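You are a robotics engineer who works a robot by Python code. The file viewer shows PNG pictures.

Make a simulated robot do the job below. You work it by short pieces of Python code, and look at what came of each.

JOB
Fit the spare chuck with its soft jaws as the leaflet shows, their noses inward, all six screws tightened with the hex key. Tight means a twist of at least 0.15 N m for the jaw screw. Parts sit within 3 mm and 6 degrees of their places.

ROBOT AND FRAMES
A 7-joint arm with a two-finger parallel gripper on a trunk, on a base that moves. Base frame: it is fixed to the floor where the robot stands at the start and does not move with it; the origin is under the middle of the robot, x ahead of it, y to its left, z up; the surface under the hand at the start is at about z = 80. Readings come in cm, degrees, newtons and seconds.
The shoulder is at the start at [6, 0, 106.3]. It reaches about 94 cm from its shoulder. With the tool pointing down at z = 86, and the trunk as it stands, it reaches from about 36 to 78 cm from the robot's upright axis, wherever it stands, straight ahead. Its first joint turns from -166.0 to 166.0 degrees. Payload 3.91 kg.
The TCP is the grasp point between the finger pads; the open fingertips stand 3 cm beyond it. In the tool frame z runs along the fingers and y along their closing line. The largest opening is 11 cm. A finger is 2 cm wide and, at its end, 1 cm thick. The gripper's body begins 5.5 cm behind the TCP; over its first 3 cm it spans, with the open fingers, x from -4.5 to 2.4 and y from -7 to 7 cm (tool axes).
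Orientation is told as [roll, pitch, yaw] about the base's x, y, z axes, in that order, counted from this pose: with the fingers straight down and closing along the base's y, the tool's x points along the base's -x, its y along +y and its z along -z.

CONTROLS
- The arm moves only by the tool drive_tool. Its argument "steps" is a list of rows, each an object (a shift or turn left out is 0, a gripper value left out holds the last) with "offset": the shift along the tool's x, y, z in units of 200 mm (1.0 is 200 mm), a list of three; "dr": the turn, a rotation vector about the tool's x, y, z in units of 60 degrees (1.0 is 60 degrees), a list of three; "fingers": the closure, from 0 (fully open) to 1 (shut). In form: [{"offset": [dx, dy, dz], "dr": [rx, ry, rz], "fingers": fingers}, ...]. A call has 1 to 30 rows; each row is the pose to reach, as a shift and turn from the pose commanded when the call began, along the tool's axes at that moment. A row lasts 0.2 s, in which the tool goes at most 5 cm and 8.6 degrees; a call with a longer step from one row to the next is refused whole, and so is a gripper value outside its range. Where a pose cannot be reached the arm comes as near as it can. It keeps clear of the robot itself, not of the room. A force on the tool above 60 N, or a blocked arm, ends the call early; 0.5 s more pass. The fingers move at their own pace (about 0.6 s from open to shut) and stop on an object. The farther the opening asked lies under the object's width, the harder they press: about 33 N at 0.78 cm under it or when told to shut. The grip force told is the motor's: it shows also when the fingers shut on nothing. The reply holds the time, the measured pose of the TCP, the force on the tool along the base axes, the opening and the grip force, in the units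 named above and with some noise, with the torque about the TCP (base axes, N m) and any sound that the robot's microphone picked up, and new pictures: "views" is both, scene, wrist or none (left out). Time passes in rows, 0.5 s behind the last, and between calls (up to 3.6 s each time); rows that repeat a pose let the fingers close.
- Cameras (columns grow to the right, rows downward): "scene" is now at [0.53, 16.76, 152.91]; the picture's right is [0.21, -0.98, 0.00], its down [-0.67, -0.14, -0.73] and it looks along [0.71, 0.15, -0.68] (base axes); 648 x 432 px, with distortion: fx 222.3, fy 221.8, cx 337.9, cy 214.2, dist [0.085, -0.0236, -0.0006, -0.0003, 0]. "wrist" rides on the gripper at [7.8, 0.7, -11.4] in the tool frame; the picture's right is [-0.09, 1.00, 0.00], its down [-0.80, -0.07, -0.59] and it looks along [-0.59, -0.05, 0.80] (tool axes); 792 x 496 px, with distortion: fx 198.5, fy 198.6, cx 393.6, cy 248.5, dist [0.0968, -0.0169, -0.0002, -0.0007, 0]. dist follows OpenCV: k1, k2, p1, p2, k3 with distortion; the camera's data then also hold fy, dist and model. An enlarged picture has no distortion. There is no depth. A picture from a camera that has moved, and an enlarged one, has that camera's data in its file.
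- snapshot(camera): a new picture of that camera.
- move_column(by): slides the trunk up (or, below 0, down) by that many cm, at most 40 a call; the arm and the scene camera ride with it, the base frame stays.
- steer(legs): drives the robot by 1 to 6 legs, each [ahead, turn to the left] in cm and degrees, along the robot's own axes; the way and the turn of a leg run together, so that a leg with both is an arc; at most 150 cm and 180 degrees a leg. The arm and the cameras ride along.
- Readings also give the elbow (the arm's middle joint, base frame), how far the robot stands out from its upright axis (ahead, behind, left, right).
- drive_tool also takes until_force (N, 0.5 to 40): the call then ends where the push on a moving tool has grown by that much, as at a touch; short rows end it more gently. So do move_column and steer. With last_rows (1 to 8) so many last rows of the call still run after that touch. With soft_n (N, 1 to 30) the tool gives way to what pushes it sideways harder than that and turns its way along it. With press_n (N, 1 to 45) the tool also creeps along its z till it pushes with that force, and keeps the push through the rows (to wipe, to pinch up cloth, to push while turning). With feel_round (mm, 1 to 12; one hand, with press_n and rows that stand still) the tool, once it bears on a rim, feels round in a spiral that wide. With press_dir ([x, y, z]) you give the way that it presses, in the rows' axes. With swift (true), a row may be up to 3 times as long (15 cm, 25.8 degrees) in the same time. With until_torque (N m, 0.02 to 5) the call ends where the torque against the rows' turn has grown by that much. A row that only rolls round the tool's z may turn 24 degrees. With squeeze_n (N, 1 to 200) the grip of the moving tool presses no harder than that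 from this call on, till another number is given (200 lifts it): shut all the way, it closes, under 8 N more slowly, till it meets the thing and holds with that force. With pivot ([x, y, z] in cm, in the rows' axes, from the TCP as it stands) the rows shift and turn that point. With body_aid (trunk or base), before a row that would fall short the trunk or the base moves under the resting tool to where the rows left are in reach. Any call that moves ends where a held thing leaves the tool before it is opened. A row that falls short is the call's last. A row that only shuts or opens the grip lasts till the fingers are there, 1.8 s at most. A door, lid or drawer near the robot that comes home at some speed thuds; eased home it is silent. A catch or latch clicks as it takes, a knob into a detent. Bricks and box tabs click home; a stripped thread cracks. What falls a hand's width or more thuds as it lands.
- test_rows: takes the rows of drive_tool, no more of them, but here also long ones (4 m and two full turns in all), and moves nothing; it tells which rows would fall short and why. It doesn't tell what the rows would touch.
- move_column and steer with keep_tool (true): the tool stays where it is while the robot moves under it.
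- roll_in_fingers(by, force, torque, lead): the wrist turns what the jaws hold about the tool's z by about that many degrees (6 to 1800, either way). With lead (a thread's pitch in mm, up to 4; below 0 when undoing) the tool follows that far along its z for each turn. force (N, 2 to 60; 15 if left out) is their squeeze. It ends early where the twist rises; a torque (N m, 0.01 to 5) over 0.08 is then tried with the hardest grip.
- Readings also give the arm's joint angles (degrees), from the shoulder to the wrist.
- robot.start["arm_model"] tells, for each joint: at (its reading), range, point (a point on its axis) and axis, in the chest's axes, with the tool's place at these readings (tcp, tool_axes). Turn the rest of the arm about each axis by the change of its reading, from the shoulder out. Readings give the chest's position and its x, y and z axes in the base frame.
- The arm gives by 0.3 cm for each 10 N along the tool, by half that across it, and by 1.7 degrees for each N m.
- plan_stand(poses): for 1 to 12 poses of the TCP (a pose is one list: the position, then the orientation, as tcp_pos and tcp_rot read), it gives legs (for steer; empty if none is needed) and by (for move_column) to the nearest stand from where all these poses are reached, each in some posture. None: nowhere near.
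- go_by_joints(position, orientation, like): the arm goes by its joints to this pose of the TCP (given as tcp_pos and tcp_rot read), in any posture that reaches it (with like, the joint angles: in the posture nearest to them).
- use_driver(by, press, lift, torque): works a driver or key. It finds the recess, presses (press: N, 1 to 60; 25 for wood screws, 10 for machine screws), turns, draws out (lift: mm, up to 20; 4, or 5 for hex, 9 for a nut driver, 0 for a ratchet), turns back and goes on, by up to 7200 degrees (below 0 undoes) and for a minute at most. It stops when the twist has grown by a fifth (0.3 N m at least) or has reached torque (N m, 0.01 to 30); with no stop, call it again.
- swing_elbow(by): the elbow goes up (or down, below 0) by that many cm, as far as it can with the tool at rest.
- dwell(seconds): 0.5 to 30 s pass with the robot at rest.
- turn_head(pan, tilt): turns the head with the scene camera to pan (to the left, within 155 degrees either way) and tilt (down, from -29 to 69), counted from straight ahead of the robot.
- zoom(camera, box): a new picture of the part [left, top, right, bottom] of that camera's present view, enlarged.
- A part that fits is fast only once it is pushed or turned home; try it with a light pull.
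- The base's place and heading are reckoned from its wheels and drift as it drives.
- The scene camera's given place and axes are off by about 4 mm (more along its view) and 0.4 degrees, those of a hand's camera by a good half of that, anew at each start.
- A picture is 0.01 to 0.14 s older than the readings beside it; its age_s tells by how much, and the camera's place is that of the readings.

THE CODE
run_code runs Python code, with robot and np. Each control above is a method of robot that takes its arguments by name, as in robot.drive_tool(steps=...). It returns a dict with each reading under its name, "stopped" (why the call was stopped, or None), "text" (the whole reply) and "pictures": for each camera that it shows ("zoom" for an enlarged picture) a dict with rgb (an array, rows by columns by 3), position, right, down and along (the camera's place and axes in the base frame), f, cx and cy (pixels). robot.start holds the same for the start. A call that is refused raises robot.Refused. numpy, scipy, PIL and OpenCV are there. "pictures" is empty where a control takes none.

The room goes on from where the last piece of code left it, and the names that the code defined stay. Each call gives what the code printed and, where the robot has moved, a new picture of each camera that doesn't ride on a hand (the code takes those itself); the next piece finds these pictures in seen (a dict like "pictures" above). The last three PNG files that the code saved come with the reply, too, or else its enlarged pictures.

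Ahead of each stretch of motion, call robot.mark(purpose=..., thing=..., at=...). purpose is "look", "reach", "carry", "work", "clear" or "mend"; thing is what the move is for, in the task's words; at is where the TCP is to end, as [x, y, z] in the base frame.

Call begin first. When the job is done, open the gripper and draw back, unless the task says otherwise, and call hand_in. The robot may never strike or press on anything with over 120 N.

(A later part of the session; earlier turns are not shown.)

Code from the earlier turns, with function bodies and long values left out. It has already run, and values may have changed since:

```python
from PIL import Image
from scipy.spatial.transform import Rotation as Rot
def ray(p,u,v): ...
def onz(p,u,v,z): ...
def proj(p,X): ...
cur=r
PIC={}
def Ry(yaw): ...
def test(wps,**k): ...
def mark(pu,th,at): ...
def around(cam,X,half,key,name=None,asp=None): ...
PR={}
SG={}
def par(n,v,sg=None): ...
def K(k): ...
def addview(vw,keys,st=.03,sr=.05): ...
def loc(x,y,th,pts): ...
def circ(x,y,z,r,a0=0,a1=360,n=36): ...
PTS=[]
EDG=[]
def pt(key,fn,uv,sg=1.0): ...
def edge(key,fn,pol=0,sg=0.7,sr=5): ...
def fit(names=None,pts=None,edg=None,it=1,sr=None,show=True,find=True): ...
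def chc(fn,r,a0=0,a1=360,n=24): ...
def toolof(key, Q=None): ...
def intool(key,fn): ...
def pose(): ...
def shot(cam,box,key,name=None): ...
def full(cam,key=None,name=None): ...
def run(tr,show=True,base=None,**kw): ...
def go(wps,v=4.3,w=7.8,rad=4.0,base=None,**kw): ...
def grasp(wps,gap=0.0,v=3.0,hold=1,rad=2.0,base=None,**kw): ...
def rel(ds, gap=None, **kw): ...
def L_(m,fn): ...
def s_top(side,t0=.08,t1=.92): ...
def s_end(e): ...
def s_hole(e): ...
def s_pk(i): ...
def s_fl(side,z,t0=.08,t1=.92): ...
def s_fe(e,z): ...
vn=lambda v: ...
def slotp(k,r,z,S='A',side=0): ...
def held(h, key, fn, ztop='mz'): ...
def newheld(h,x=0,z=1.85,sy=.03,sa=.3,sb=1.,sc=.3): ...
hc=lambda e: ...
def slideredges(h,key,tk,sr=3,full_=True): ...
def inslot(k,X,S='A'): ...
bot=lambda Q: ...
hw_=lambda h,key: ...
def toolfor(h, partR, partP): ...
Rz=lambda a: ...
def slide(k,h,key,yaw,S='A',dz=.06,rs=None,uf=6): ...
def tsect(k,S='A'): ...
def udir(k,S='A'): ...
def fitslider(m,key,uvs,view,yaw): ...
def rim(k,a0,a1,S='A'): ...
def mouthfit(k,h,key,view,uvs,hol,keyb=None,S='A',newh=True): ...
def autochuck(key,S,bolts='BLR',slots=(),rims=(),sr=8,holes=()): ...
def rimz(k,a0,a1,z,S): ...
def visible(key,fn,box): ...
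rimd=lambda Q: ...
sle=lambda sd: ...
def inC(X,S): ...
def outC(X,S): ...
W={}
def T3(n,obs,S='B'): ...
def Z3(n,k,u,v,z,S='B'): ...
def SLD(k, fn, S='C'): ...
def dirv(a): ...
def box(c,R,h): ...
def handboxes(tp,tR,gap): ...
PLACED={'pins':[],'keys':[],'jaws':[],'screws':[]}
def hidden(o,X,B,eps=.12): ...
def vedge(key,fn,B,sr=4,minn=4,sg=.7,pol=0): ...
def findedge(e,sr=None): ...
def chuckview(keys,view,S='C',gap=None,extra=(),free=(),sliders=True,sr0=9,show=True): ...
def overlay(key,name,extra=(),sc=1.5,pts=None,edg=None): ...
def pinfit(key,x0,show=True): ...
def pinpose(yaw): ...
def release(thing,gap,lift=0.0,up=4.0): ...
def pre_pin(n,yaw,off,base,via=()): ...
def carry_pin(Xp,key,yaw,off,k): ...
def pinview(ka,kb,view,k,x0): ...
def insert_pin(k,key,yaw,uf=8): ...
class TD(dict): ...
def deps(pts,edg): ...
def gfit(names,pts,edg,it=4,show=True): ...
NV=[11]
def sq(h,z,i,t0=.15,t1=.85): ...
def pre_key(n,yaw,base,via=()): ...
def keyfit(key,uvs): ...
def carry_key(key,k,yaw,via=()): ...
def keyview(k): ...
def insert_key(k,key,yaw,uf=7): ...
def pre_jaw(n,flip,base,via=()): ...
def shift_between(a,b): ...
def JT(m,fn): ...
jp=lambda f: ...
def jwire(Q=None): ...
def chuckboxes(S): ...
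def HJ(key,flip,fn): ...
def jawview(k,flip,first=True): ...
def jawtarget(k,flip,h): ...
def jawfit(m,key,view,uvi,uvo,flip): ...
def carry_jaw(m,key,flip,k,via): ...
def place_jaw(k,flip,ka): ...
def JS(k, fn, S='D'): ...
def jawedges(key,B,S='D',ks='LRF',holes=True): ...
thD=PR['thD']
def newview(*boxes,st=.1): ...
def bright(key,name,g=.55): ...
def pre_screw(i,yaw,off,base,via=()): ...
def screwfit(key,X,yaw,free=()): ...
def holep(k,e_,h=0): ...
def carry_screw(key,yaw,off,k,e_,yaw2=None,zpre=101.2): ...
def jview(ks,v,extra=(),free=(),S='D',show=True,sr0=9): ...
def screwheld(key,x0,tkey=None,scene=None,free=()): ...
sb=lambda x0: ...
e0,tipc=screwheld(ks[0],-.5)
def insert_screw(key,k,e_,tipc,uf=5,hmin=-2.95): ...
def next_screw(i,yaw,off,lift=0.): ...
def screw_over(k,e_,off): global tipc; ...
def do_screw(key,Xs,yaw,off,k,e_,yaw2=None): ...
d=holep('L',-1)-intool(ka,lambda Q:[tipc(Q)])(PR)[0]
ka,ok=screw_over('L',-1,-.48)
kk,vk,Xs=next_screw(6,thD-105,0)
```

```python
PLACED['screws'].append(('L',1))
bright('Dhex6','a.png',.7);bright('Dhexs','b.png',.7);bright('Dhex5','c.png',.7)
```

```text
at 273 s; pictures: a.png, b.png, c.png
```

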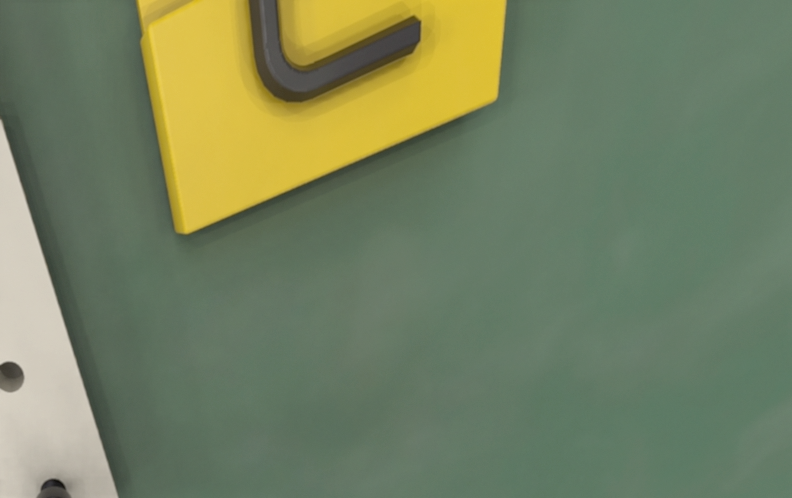

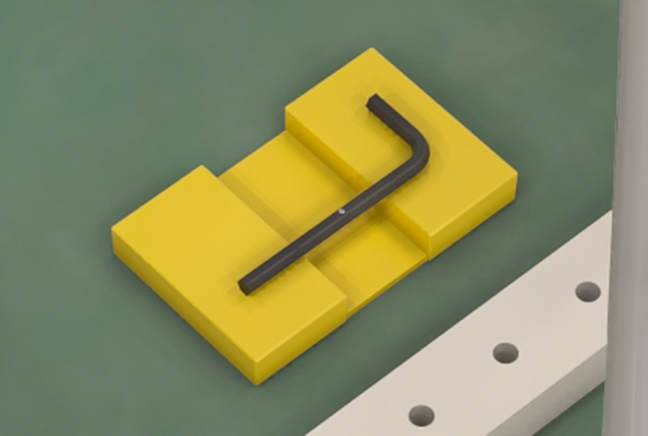

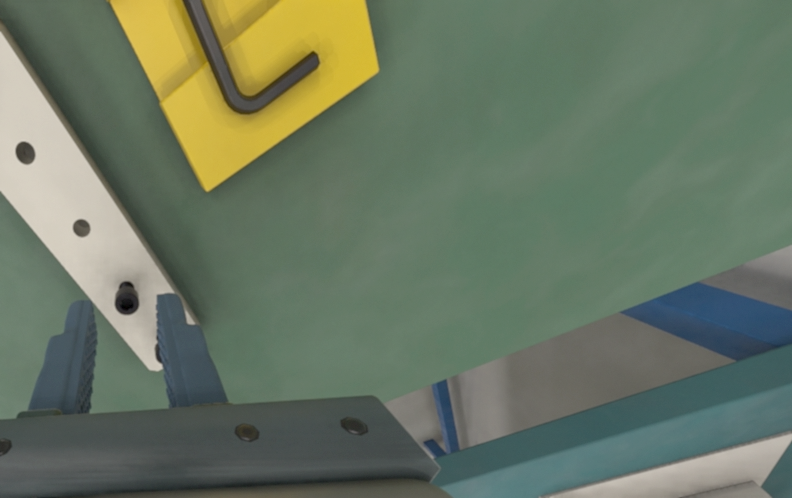

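```python
T3('c_a',[('Dhexs',372,47),('Dhex6',497,99),('Dhex5',380,71)],'D');T3('c_b',[('Dhexs',518,173),('Dhex6',186,233),('Dhex5',208,192)],'D');T3('c_c',[('Dhexs',429,234),('Dhex6',149,27),('Dhex5',162,103)],'D')
T3('hS',[('Dhexs',372,101),('Dhex6',418,34),('Dhex5',317,60)],'D');T3('h5',[('Dhexs',588,291),('Dhex6',9,376)],'D')
zc=W['c_a'][2]
for key,a,b in [('Dhexs',(285,107),(286,131)),('Dhexs',(518,173),(515,198))]:
    Xt=onz(K(key),*a,zc);o,d=ray(K(key),*b);t_=np.linalg.lstsq(d[:2,None],(Xt-o)[:2],rcond=None)[0][0];print('step',zc-(o+t_*d)[2])
for n,uv in {'g1':(204,165),'g2':(347,297),'g3':(285,107),'g4':(429,234)}.items(): Z3(n,'Dhexs',*uv,zc,'D')
Z3('tip','Dhexs',244,287,zc+.3,'D');Z3('lab','Dhexs',342,211.5,zc+.6,'D');Z3('b','Dhexs',400,176,zc+.3,'D')
ex_=dirv(thD);ey_=dirv(thD+90)
def Rax(ax,a): return Rot.from_rotvec(np.array(ax)*np.radians(a)).as_matrix()
Rp=Rax(ex_,45)@Ry(thD-90);Rv=Rax(ex_,-45)@Ry(thD-90)
G=outC([3.55,-35.8,zc+.3],'D');pp=G-Rp@[0,0,2.7]
p,R=pose();wps=[(p+[0,0,4.5],R),(outC([3.5,-20,101],'D'),Rax(ex_,20)@Ry(thD-92)),(pp-Rp@[0,0,8],Rp),(pp-Rp@[0,0,3],Rp),(pp,Rp),(pp+[0,0,6],Rp),(outC([-1,-38,94],'D'),Ry(thD-90)),(outC([-5,-40,89.5],'D')-Rv@[0,0,2.7],Rv),(outC([-5,-40,85.2],'D')-Rv@[0,0,2.7],Rv)]
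test(wps)
```

```text
c_a [  9.27 -42.45  81.52] 0.26
c_b [  1.37 -42.56  81.18] 0.2
c_c [  1.32 -38.11  81.4 ] 0.16
hS [  7.17 -40.53  81.77] 0.25
h5 [ -4.2  -43.3   79.59] 1.46
step 1.2118747647068773
step 1.2916813702539685
g1 [  8.92 -34.06  81.52]
g2 [  0.99 -34.    81.52]
g3 [  8.98 -38.09  81.52]
g4 [  1.11 -38.11  81.52]
tip [  3.58 -31.36  81.82]
lab [  3.57 -36.07  82.12]
b [  3.57 -38.92  81.82]
31 rows: every row is in reach
at 273 s; pictures: scene
```

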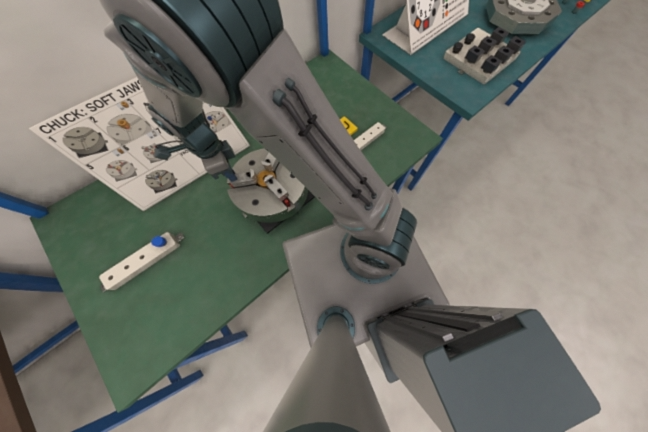

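```python
p,R=release('a jaw screw',2.4,0)
mark('reach','the hex key',pp)
go([(p+[0,0,4.5],R,2.4),(outC([3.5,-20,101],'D'),Rax(ex_,20)@Ry(thD-92)),(pp-Rp@[0,0,7]+[0,0,1.5],Rp),(pp-Rp@[0,0,3],Rp)],base=(p,R))
ks,v=newview((G,75),[200,60,600,310]);bright(ks[0],'a.png',.7);bright(ks[1],'b.png',.7);around('scene',G,24,'Dks','c.png')
```

```text
t 277.7 pos [78.75, -4.38, 85.41] rot [-0.3, 45.2, -83.3] F [1.0, 0.2, -1.0] T [-0.03, 0.01, -0.01] gap 2.45 gf 0.1 q [24.4, 66.4, -2.8, 69.1, 31.3, 83.1, 27.7] chz 110.28 STOP: None
  >> joints allow a turn about the tool's z of: [160.0, -250.0]
at 278 s; pictures: scene, a.png, b.png, c.png
```

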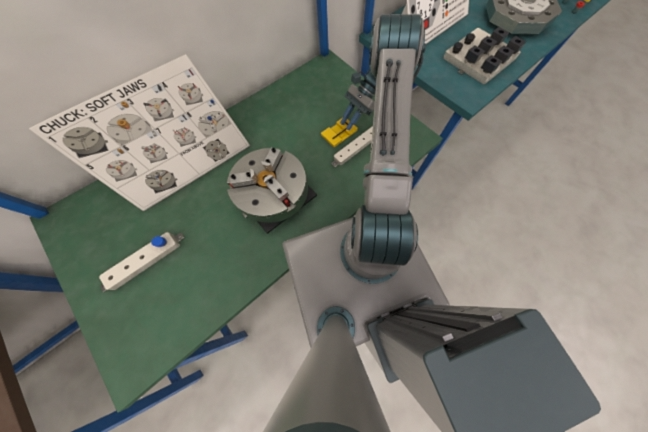

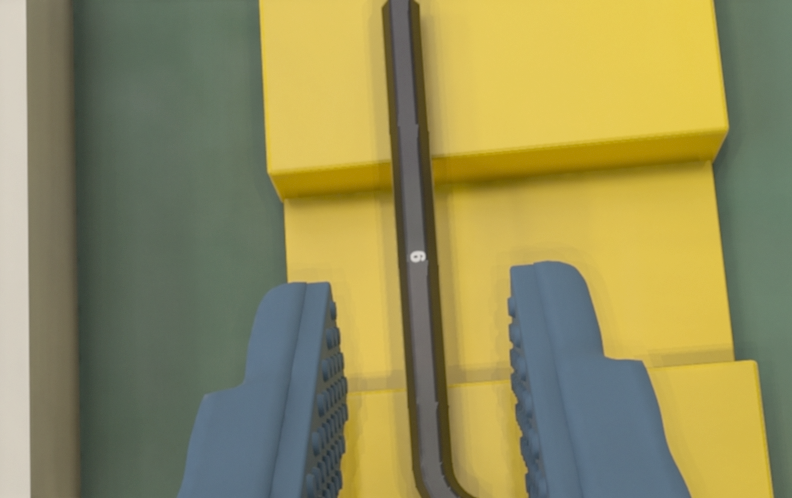

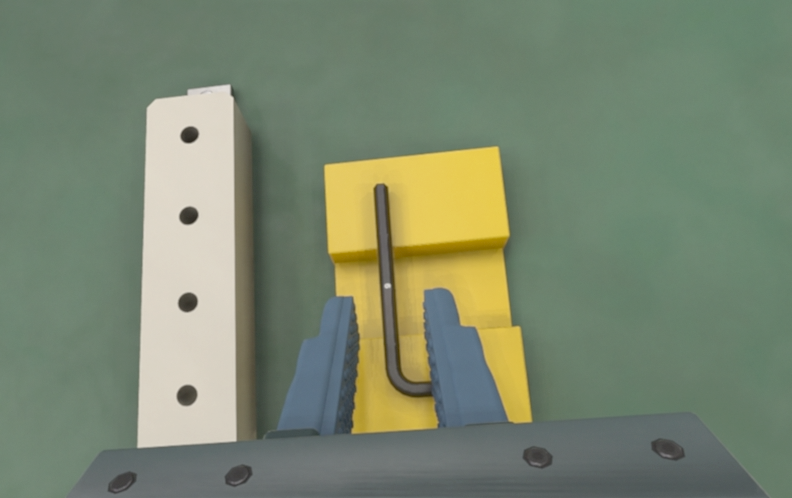

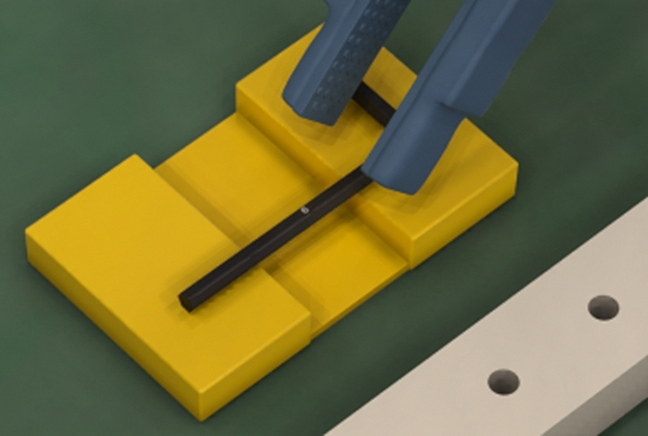

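```python
ka,kb=ks
T3('lab',[(ka,417.5,257),('Dks',305,210.5)],'D');T3('tip',[(kb,381,185.5),('Dks',185,302)],'D');T3('g1',[(ka,728,130),('Dks',136,154)],'D');T3('g2',[(ka,269,172),('Dks',310,318)],'D');T3('g3',[(ka,756,361),('Dks',236,84)],'D');T3('gf',[(ka,713,162),('Dks',157,168)],'D')
T3('h2',[(kb,188.5,215),('Dks',503,382)],'D');T3('h3',[(kb,187.5,302),('Dks',603,307.5)],'D')
Hs=[inC(onz(K(kb),*uv,W['h3'][2]),'D') for uv in [(189.5,134),(188.5,215),(187.5,302),(187,395)]];print(np.array(Hs))
zk=W['lab'][2]-.3
A=[inC(onz(K(ka),u,v,zk),'D') for u,v in [(401,10),(417,257),(430,430)]];print(np.array(A),np.degrees(np.arctan2(A[0][0]-A[2][0],A[0][1]-A[2][1])))
print('bend outer',inC(onz(K(kb),418,396,zk),'D'),inC(onz(K(kb),418,382,zk),'D'),'tcp',inC(pose()[0],'D'))
```

```text
lab [  3.7  -36.08  82.03] 0.06
tip [  3.69 -31.28  81.86] 0.09
g1 [  9.16 -34.06  81.42] 0.11
g2 [  1.12 -33.97  81.29] 0.06
g3 [  9.21 -38.17  81.33] 0.08
gf [  8.85 -34.46  80.9 ] 0.24
h2 [ -4.93 -34.05  84.17] 1.35
h3 [ -5.01 -37.75  84.14] 1.44
[[ -3.93 -29.51  84.14]
 [ -3.93 -33.14  84.14]
 [ -3.93 -36.77  84.14]
 [ -3.91 -40.39  84.14]]
[[  3.75 -31.32  81.73]
 [  3.73 -35.93  81.73]
 [  3.74 -38.95  81.73]] 0.012955522350618373
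bend outer [  4.69 -40.82  81.73] [  4.74 -40.23  81.73] tcp [  3.84 -39.8   85.55]
at 278 s; pictures: none, as the robot has not moved
```

```python
G=outC([3.72,-35.8,81.72],'D');pp=G-Rp@[0,0,2.55];HOME=(pp.copy(),Rp.copy())
b=pose();r=go([(pp,Rp)],base=b,v=.6,until_force=6)
if not r['stopped']:
    run([(pp,Rp,0.)],base=(pp,Rp))
ks,v=newview([300,110,500,290]);bright(ks[0],'a.png',.7);around('scene',G,24,'tmp','c.png');print(inC(pose()[0],'D'),inC(pp,'D'))
```

```text
t 279.4 pos [78.38, -2.31, 83.38] rot [0.2, 44.9, -82.8] F [1.1, 0.4, 0.6] T [0.01, 0.01, 0.01] gap 2.45 gf 0.0 q [23.4, 66.1, -2.1, 73.7, 32.1, 78.3, 26.2] chz 110.28 STOP: None
  >> joints allow a turn about the tool's z of: [160.0, -250.0]
t 280.0 pos [78.39, -2.31, 83.37] rot [0.2, 44.9, -82.8] F [0.1, -0.7, 0.1] T [0.0, -0.01, -0.01] gap 0.58 gf 33.0 q [23.4, 66.1, -2.1, 73.7, 32.1, 78.3, 26.2] chz 110.28 STOP: None
  >> mean force: [-0.18, -0.05, -0.3] | joints allow a turn about the tool's z of: [160.0, -250.0]
[  3.69 -37.6   83.41] [  3.72 -37.6   83.52]
at 280 s; pictures: scene, a.png, c.png
```

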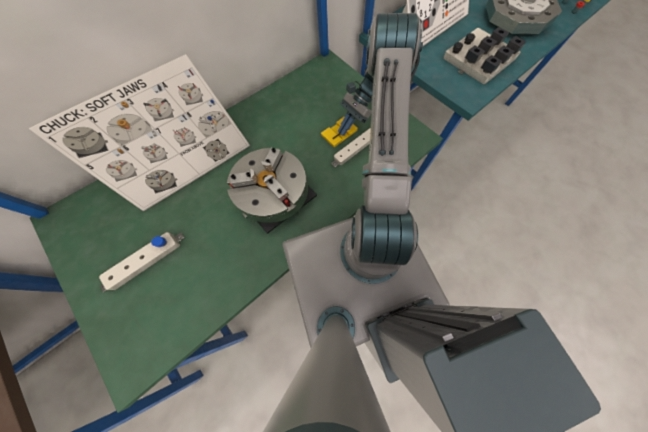

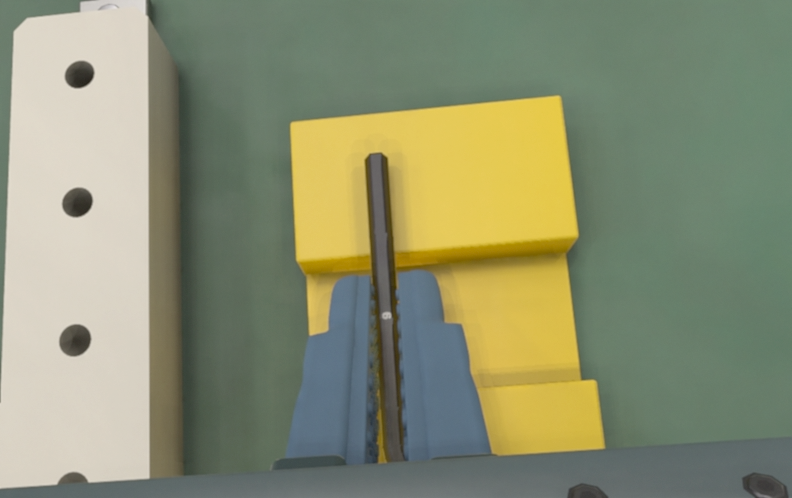

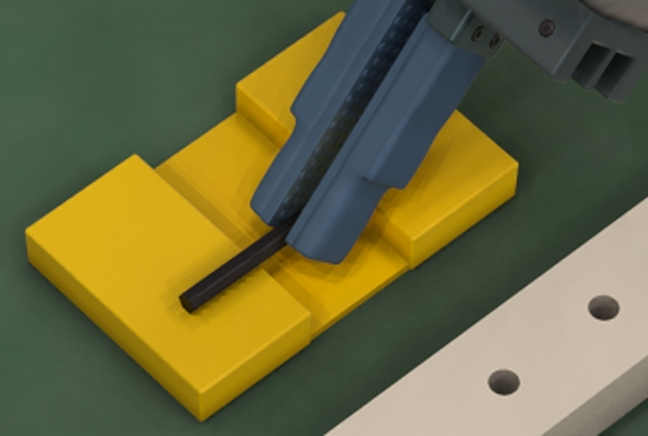

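```python
KEYPICK=ks[0]
H4=outC([-5.0,-40.02,82.62],'D');tipT=np.array([3.18,0,5.73])
pv=H4+[0,0,1.3]-Rv@tipT
mark('carry','the hex key',pv-[0,0,3.1])
go([(pp+[0,0,6],Rp),(outC([-1,-38.5,93.5],'D'),Ry(thD-90)),(pv+[0,0,2.2],Rv),(pv,Rv)],base=(pp,Rp),rad=3)
ks,v=newview((H4+[0,0,1.5],60),[200,20,600,300]);bright(ks[0],'a.png',.7);bright(ks[1],'b.png',.7);around('scene',H4+[0,0,4],28,'Dks','c.png')
```

```text
t 283.7 pos [69.81, -3.98, 90.02] rot [0.1, -44.8, -82.9] F [-0.1, -0.3, -0.4] T [0.03, -0.01, 0.0] gap 0.58 gf 33.2 q [-42.0, 56.7, -54.7, 129.1, 10.3, -2.6, 67.2] chz 110.28 STOP: None
  >> joints allow a turn about the tool's z of: [180.0, -350.0]
at 284 s; pictures: scene, a.png, b.png, c.png
```

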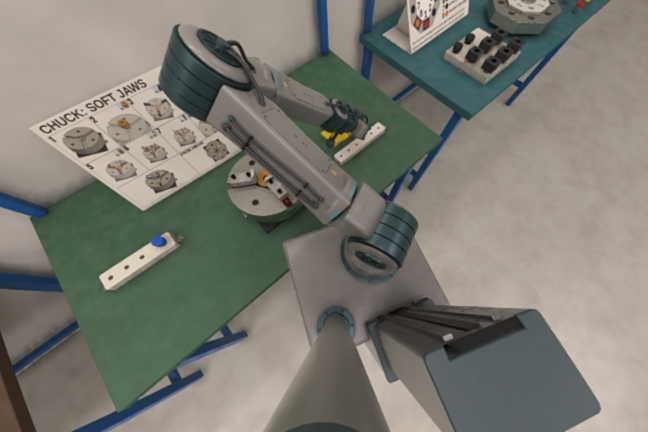

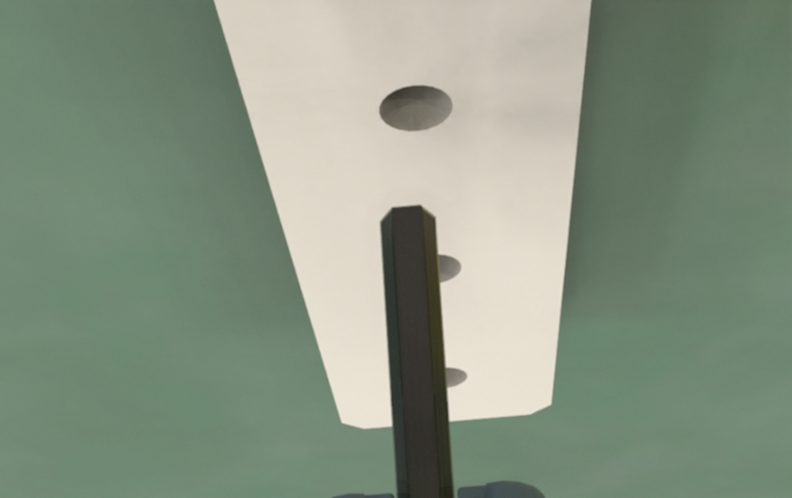

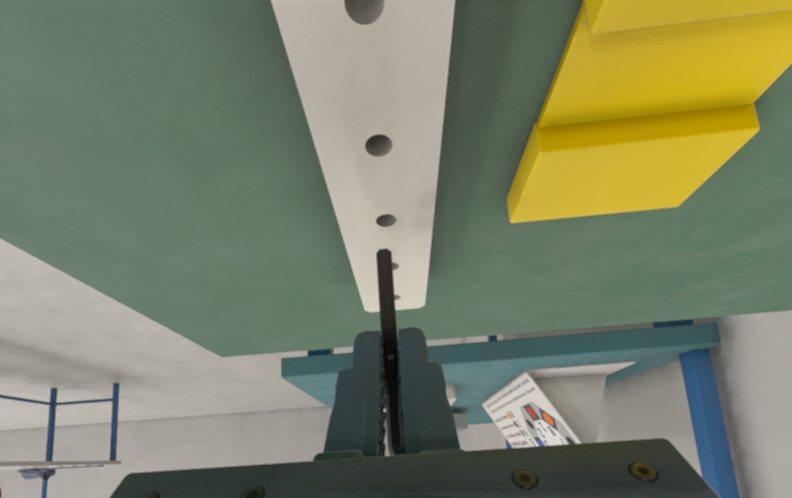

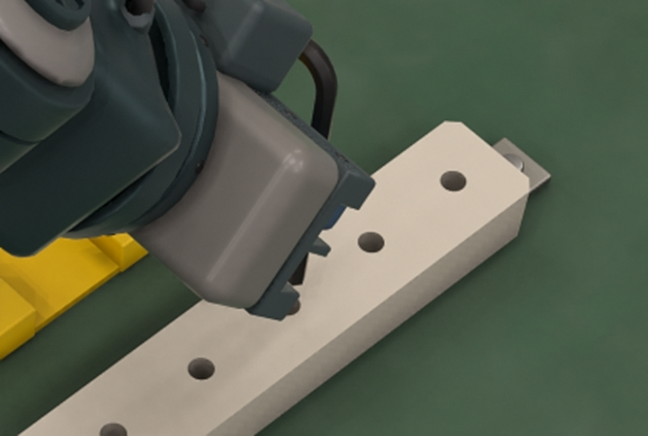

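```python
print('elbow',inC(cur['elbow'],'D'))
ka,kb=ks;p0,e0=len(PTS),len(EDG)
def RH(i): return lambda Q:loc(Q['cxD'],Q['cyD'],Q['thD'],[[Q['rkx'],Q['rky']-4*(i-1),Q['rz']]])
par('rkx',-5,.15);par('rky',-28.02,.15);SG['rz']=(82.62,.08);SG['rhr']=(.45,.03)
addview('v_sc2',['Dks'],.08,.04)
for key,L in {kb:[(2,(364,6)),(3,(378.5,145)),(4,(386,220))],ka:[(4,(415.5,107.5))],'Dks':[(3,(201.5,368.5)),(5,(371,242)),(6,(453,181))]}.items():
    for i,uv in L: pt(key,RH(i),uv,1.5 if key!=kb or i>2 else 4)
nm=['rkx','rky','rz']+vn(v)+vn('v_sc2');fit(nm,pts=PTS[p0:],edg=[])
for key,L in {kb:[2,3,4],ka:[4],'Dks':[3,5,6]}.items():
    for i in L: edge(key,chc(RH(i),'rhr'),sr=4)
# key in the hand: axis through (0,uy,ug), direction at angle ua from z in the xz plane, tip at distance ul
par('uy',0,.03);par('ug',2.5,.15);par('ua',45,.7);par('ul',4.5,.15);par('udy',0,.05)
def kax(Q,s): 
    s=np.atleast_1d(s)[:,None];a=np.radians(Q['ua']);return np.array([0,Q['uy'],Q['ug']])+s*np.array([np.sin(a),Q['udy']/4.5,np.cos(a)])
def knorm(Q): a=np.radians(Q['ua']);return np.array([np.cos(a),0,-np.sin(a)])
for s_ in (1,-1): edge(ka,intool(ka,lambda Q,s_=s_:kax(Q,np.linspace(1.2,4.2,16))+[0,s_*.342,0]),sr=6)
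edge(ka,intool(ka,lambda Q:kax(Q,[Q['ul']]*6)+.3*knorm(Q)+np.linspace(-.12,.12,6)[:,None]*[0,1,0]),sr=6)
un=['uy','ug','ua','ul','udy']
fit(nm+un+['rhr'],pts=PTS[p0:],edg=EDG[e0:],it=3,sr=12)
tipw=intool(ka,lambda Q:kax(Q,Q['ul']));print('tip-hole',inC(tipw(PR)[0],'D')-inC(RH(4)(PR)[0],'D'))
def hexprism(Q,s0,s1):
    n=knorm(Q);y=np.array([0,1.,0]);return [kax(Q,[s0,s1])+.346*(np.cos(a)*y+np.sin(a)*n) for a in np.radians(np.arange(0,360,60))]
ex=[intool(ka,lambda Q,w=w_:w)(PR) for w_ in hexprism(PR,-4,PR['ul'])]
overlay(ka,'a.png',ex);shot('scene',np.r_[proj(full('scene'),H4+[0,0,3])[0]-[14,14],proj(full('scene'),H4+[0,0,3])[0]+[14,8]],'Dks2');PIC['Dks2']['view']='v_sc2';overlay('Dks2','b.png',ex+[chc(RH(4),'rhr')(PR)],sc=2)
```

```text
elbow [ -7.62   0.97 129.55]
rms 0.33 n 14
rkx=-4.974±0.071  rky=-27.963±0.085  rz=82.504±0.066
rms 0.27 n 207
rkx=-4.983±0.067  rky=-27.949±0.067  rz=82.513±0.059  uy=-0.021±0.007  ug=2.595±0.101  ua=44.931±0.660  ul=4.554±0.044  udy=0.017±0.010  rhr=0.446±0.003
tip-hole [-0.21 -0.28  1.31]
at 284 s; pictures: a.png, b.png
```

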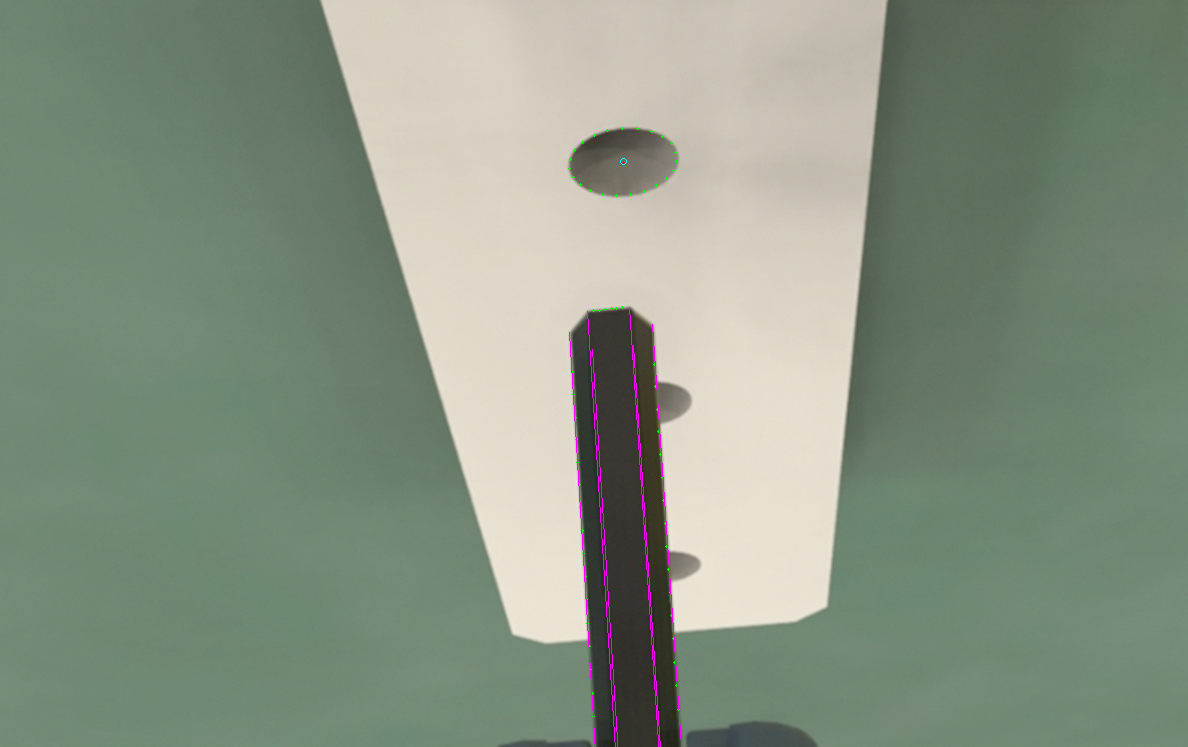

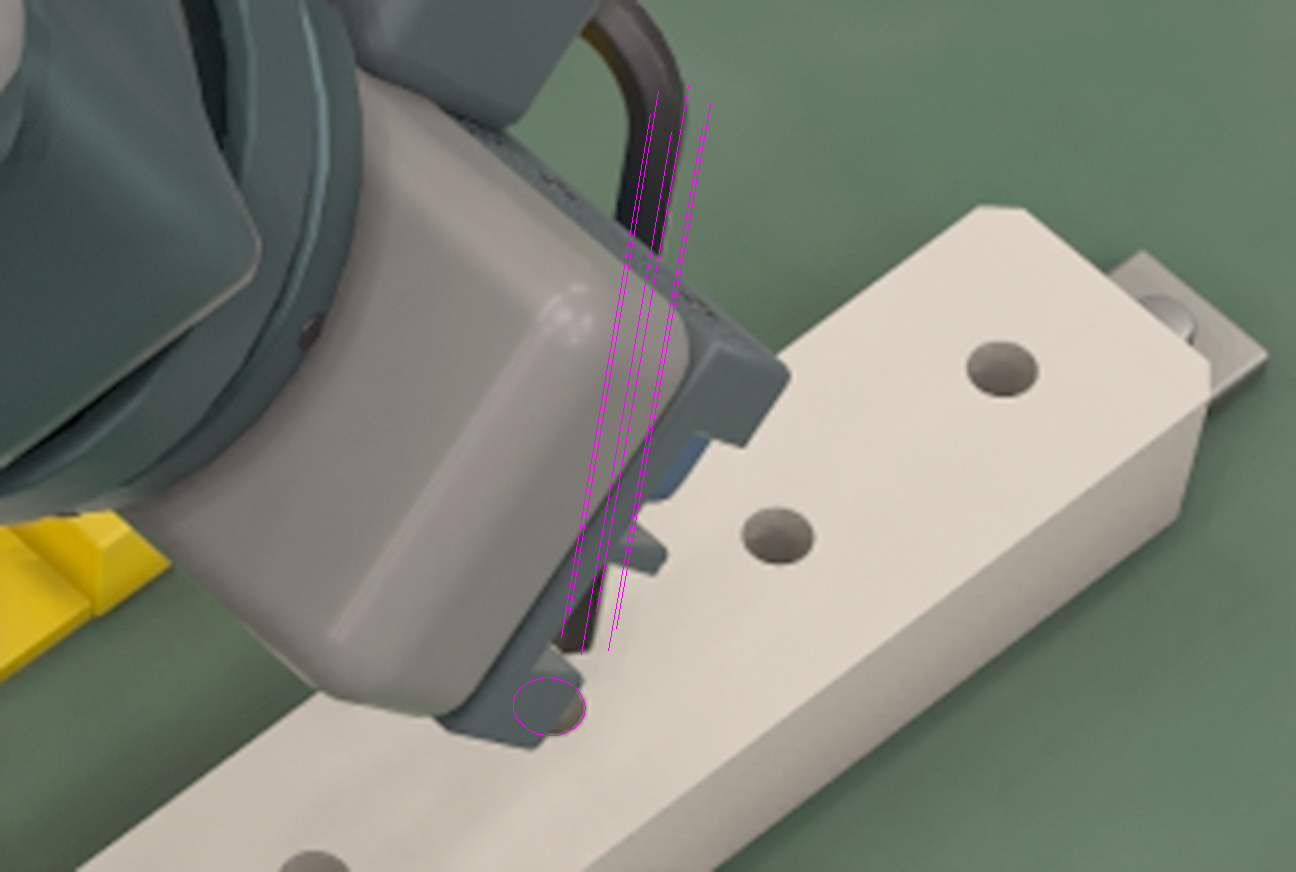

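```python
import inspect
print(cur['text'])
tp,tR=pose()
tip=tp+tR@kax(PR,PR['ul'])[0]
print(tip, inC(tip,'D'), H4)
p=around('scene',H4+[0,0,2.5],40,'k0s');bright('k0s','a.png',.7)
p=around('wrist',H4+[0,0,1.5],60,'k0w');bright('k0w','b.png',.7)
full('scene','k0f','c.png')
```

```text
clock: 283.7
tcp_pos: [69.81, -3.98, 90.02]
tcp_rot: [0.1, -44.8, -82.9]
force: [-0.1, -0.3, -0.4]
wrist_torque: [0.03, -0.01, 0.0]
finger_gap: 0.58
grasp_force: 33.2
joint angles: [-42.0, 56.7, -54.7, 129.1, 10.3, -2.6, 67.2]
elbow: [62.67, 34.7, 129.55]
joints allow a turn about the tool's z of: [180.0, -350.0]
trunk travel left (down, up): [-54.8, 6.2]
robot x, y, heading: [26.28, 23.61, -14.3]
stands out: [53.5, 25.5, 27.8, 25.8]
chest position: [26.19, 23.68, 110.28]
chest axes: [[0.9692, -0.2463, 0.0], [0.2463, 0.9692, 0.0], [0.0, 0.0, 1.0]]
head pan, tilt: [-19.9, 68.7]
[70.14 -5.8  83.66] [ -5.06 -40.13  83.66] [70.19 -5.68 82.62]
at 284 s; pictures: a.png, b.png, c.png
```

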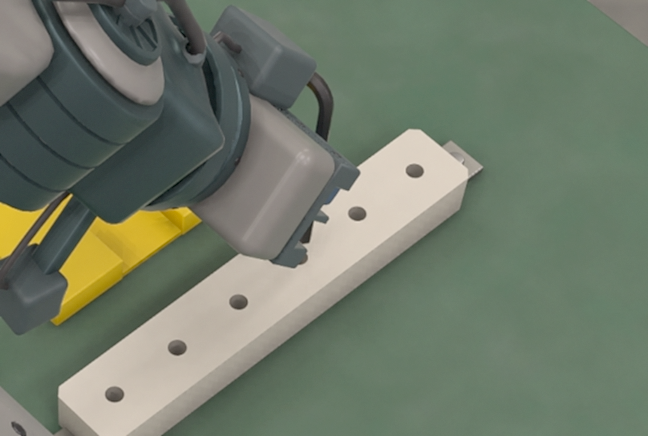

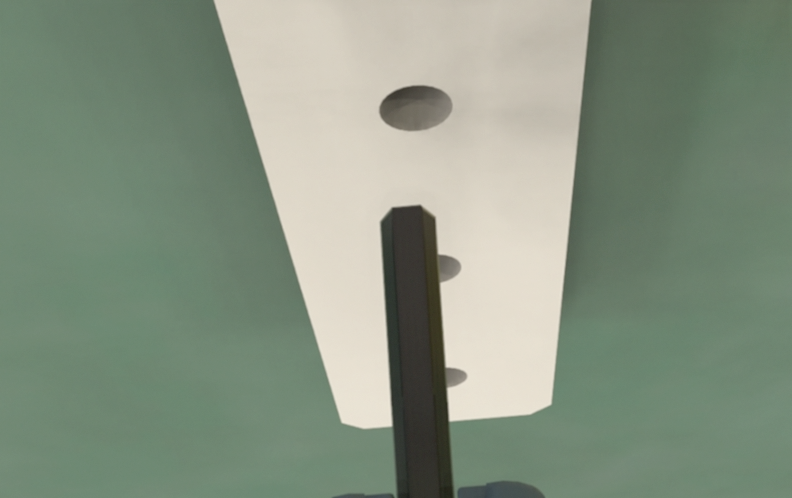

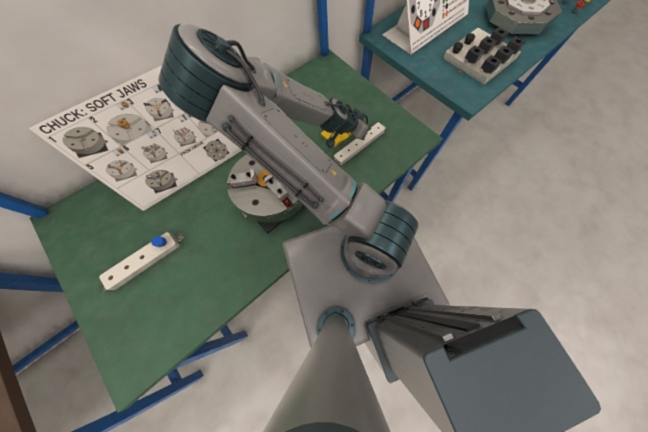

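```python
print(PIC['Dks2'].get('view'),PIC['Dks2']['rgb'].shape,PIC['Dks2']['f'])
p=around('scene',H4+[0,0,0.5],38,'k1s')
addview('v_k1s',['k1s'],.3,.3)
e0=len(EDG)
def rhc(i): 
    return lambda Q:(lambda c:circ(c[0],c[1],c[2],Q['rhr']))(np.atleast_2d(RH(i)(Q))[0])
for i in (1,2,3,5,6): edge('k1s',rhc(i),sr=4)
fit(vn('v_k1s'),pts=[],edg=EDG[e0:],it=3,sr=10)
tp,tR=toolof(ka)
ax=tp+kax(PR,np.array([0,PR['ul']]))@tR.T
print(ax,inC(ax[1],'D'),inC(np.atleast_2d(RH(4)(PR))[0],'D'))
overlay('k1s','a.png',[ax,rhc(4)(PR)],sc=1)
im=Image.open('a.png');u,v_=proj(K('k1s'),ax[1])[0];print(u,v_)
im.crop((int(u)-40,int(v_)-40,int(u)+40,int(v_)+40)).resize((800,800),Image.BICUBIC).save('b.png')
```

```text
v_sc2 (436, 648, 3) 3552.1
rms 0.12 n 180

[[69.99 -5.93 88.38]
 [70.02 -5.91 83.82]] [ -5.2  -40.23  83.82] [ -4.98 -39.95  82.51]
315.9465044891849 205.9974802275101
at 284 s; pictures: a.png, b.png
```

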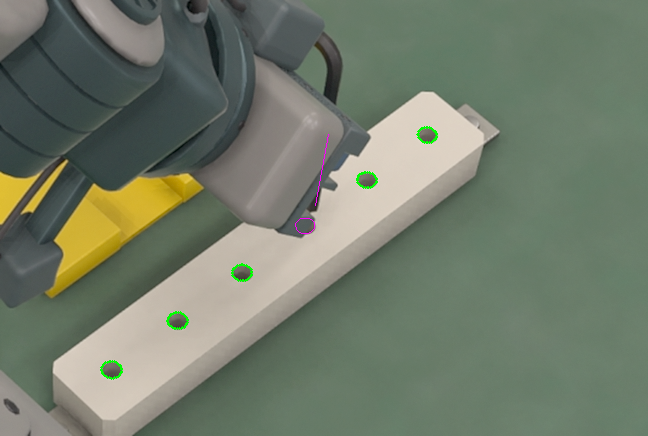

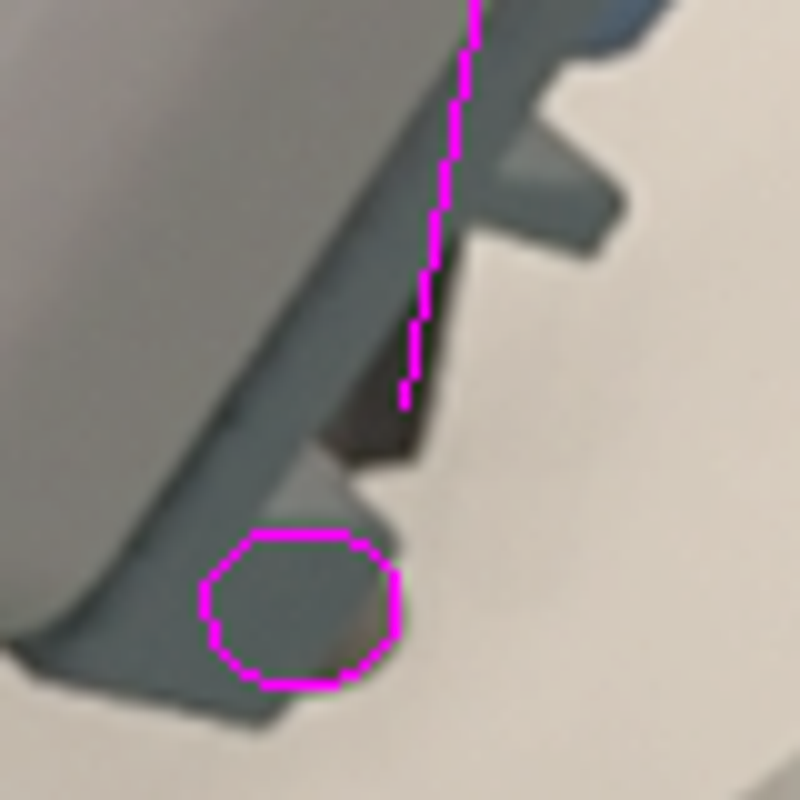

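```python
ew=[e for e in EDG if e['key'] in (ka,kb)];pw=[p for p in PTS if p[0] in (ka,kb)]
print(len(ew),len(pw),[SG.get(n) for n in ['uy','ug','ua','ul','udy']])
def kedge(ang,s0,s1,n=8):
    def g(Q):
        p,R=toolof(ka,Q);A=p+kax(Q,np.linspace(s0,s1,n)+Q['ul'])@R.T
        return A+0.346*(np.cos(np.radians(ang))*ex_+np.sin(np.radians(ang))*ey_)
    return g
e1=len(EDG)
edge('k1s',kedge(240,-1.3,-0.15),sr=4,sg=.3)
findedge(EDG[e1],7)
es=EDG[e0:]
fit(['uy','ug','ua','ul','udy']+vn(v)+vn('v_k1s'),pts=pw,edg=ew+es,it=2,find=False)
tp,tR=toolof(ka)
ax=tp+kax(PR,np.array([0,PR['ul']]))@tR.T
print(inC(ax[0],'D'),inC(ax[1],'D'),inC(np.atleast_2d(RH(4)(PR))[0],'D'))
hexr=np.array([kedge(a,0,0,1)(PR)[0] for a in range(0,361,60)])
overlay('k1s','a.png',[hexr],sc=1)
im=Image.open('a.png');u,v_=proj(K('k1s'),ax[1])[0]
im.crop((int(u)-40,int(v_)-40,int(u)+40,int(v_)+40)).resize((800,800),Image.BICUBIC).save('b.png')
overlay(ka,'a.png',[hexr],sc=1);overlay(kb,'c.png',[hexr],sc=1)
```

```text
7 4 [(0.0, 0.03), (2.5, 0.15), (45.0, 0.7), (4.5, 0.15), (0.0, 0.05)]
rms 0.32 n 316
uy=-0.016±0.007  ug=2.258±0.063  ua=46.233±0.566  ul=4.596±0.038  udy=0.025±0.011
[ -5.22 -39.98  88.64] [ -5.18 -39.86  84.04] [ -4.98 -39.95  82.51]
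at 284 s; pictures: b.png, a.png, c.png
```

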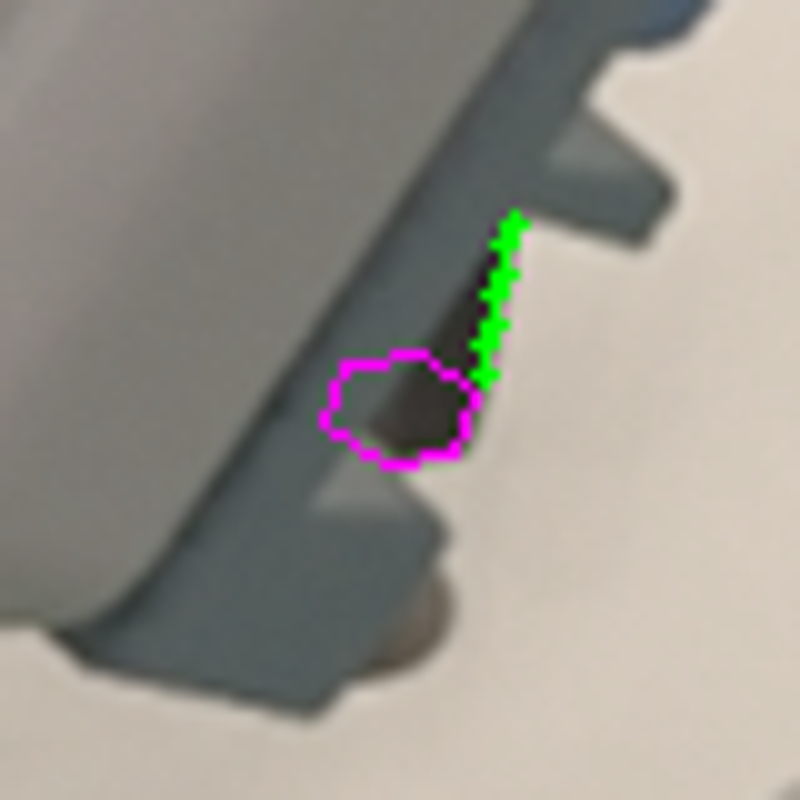

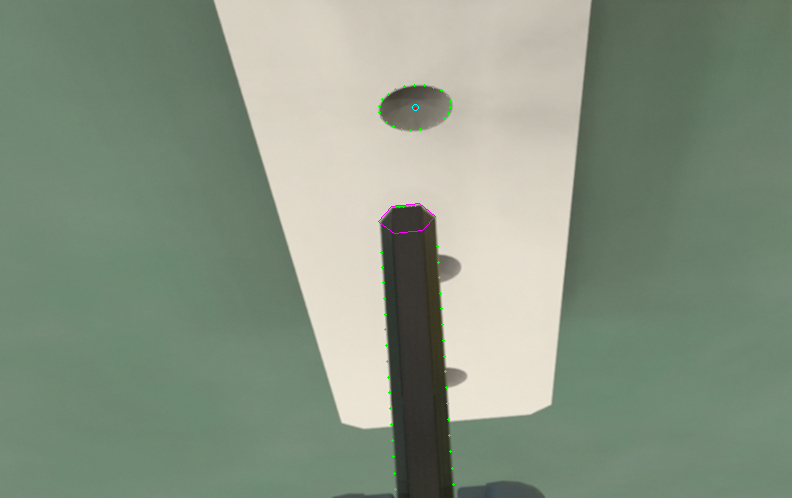

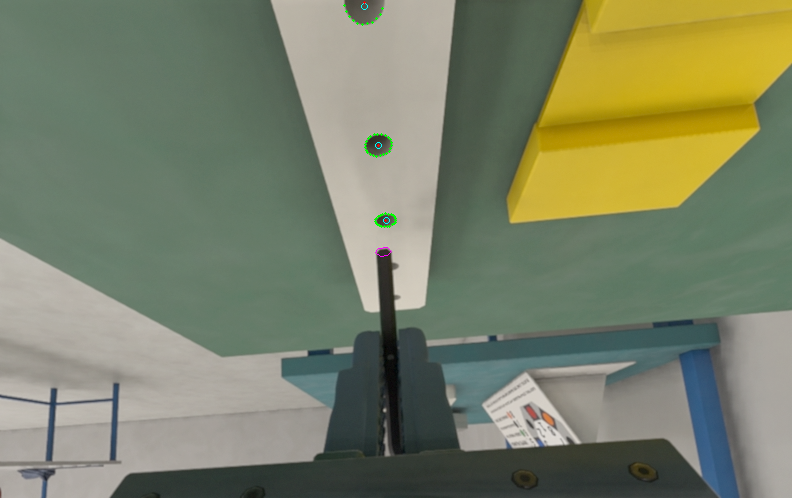

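```python
d=0.19*ex_-0.05*ey_
p0,R0=pose()
mark('carry','hex key',p0+d+[0,0,-3.3])
rel([d*.6+[0,0,-.3],d+[0,0,-.7],d+[0,0,-1.0]],until_force=5)
def keyview():
    global ka,kb,v
    (a,b),vv=newview((H4+[0,0,1.5],60),[0,0,792,496])
    e0=len(EDG);p0=len(PTS)
    for k_,ii in((a,[4]),(b,[2,3,4])):
        for i in ii: vedge(k_,rhc(i),[],sr=4)
    fit(vn(vv),pts=[],edg=EDG[e0:],it=3,sr=14)
    ka,kb,v=a,b,vv
    tp,tR=toolof(ka);ax=tp+kax(PR,np.array([0,PR['ul']]))@tR.T
    print('tip-hole',inC(ax[1],'D')-inC(np.atleast_2d(RH(4)(PR))[0],'D'))
    hexr=np.array([kedge(a_,0,0,1)(PR)[0] for a_ in range(0,361,60)])
    overlay(ka,'a.png',[hexr],sc=1)
    around('scene',H4+[0,0,0.5],38,'k2s');PIC['k2s']['view']='v_k1s'
    overlay('k2s','b.png',[hexr,rhc(4)(PR)],sc=1)
    im=Image.open('b.png');u,v_=proj(K('k2s'),ax[1])[0]
    im.crop((int(u)-40,int(v_)-40,int(u)+40,int(v_)+40)).resize((800,800),Image.BICUBIC).save('b.png')
keyview()
```

```text
t 284.7 pos [70.1, -4.06, 89.02] rot [0.0, -44.8, -82.9] F [0.8, 0.1, -0.9] T [-0.03, -0.02, -0.03] gap 0.58 gf 32.8 q [-41.3, 58.0, -53.6, 128.5, 10.9, -3.1, 67.6] chz 110.28 STOP: None
  >> joints allow a turn about the tool's z of: [180.0, -350.0]
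rms 0.46 n 144

tip-hole [-0.01 -0.01  0.51]
at 285 s; pictures: scene, a.png, b.png
```

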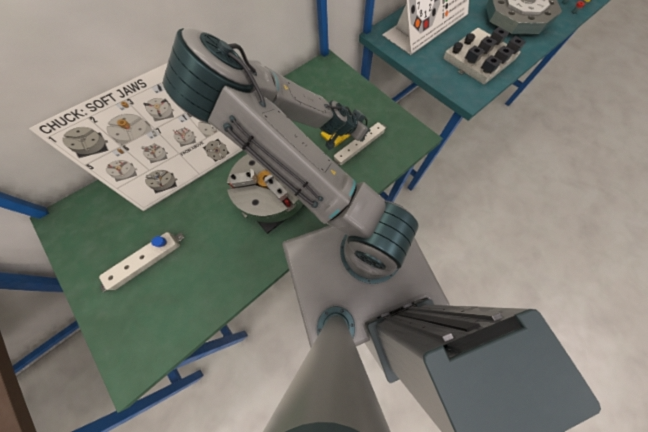

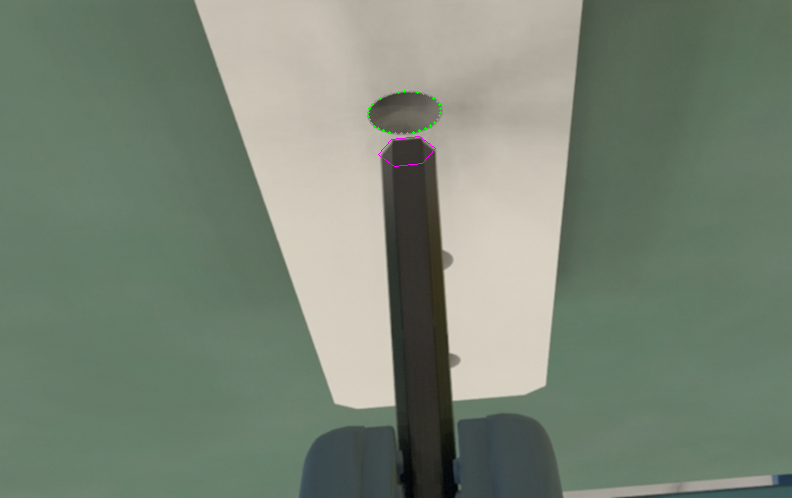

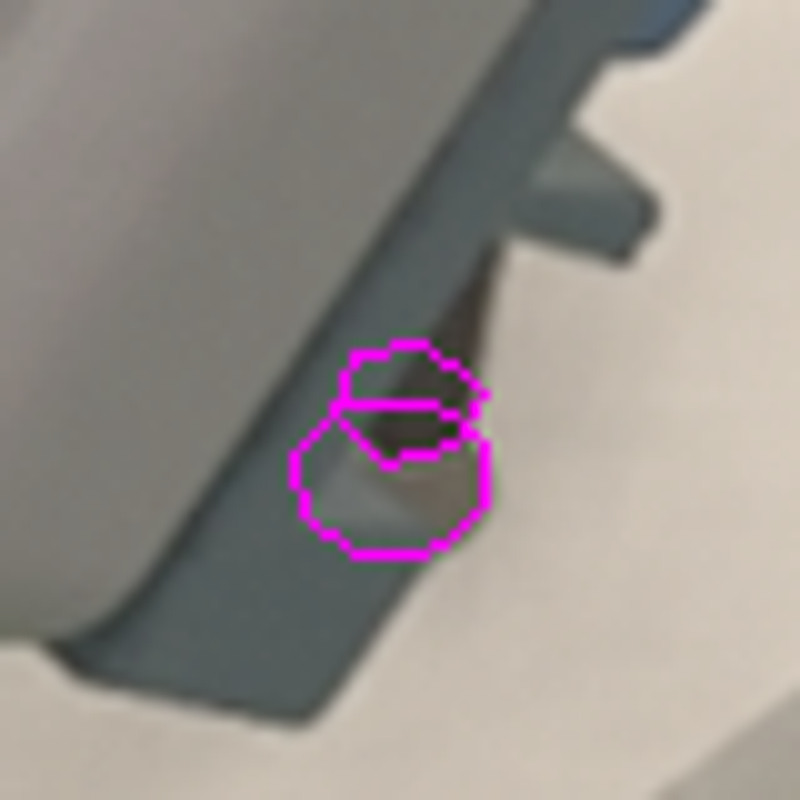

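```python
z0=pose()[0][2]
r=rel([[0,0,-x] for x in (.3,.6,.95,1.3,1.65,1.95,2.2,2.4,2.55,2.7)],until_force=4)
print(z0-pose()[0][2])
around('wrist',H4+[0,0,2],70,'k3w');bright('k3w','a.png',.7)
```

```text
t 287.0 pos [70.11, -4.01, 86.67] rot [0.1, -44.8, -82.9] F [-0.5, -0.3, 1.2] T [-0.02, 0.01, 0.01] gap 0.58 gf 33.1 q [-40.0, 60.9, -51.3, 127.6, 12.3, -5.0, 68.6] chz 110.28 STOP: stopped in row 9: the force on the tool changed by as much as was asked; the commanded pose now lies on the row's line, as far along as the tool got
  >> joints allow a turn about the tool's z of: [180.0, -350.0] | stopped in row 9: the force on the tool changed by as much as was asked; the commanded pose now lies on the row's line, as far along as the tool got
2.2753546084723837
at 287 s; pictures: scene, a.png
```

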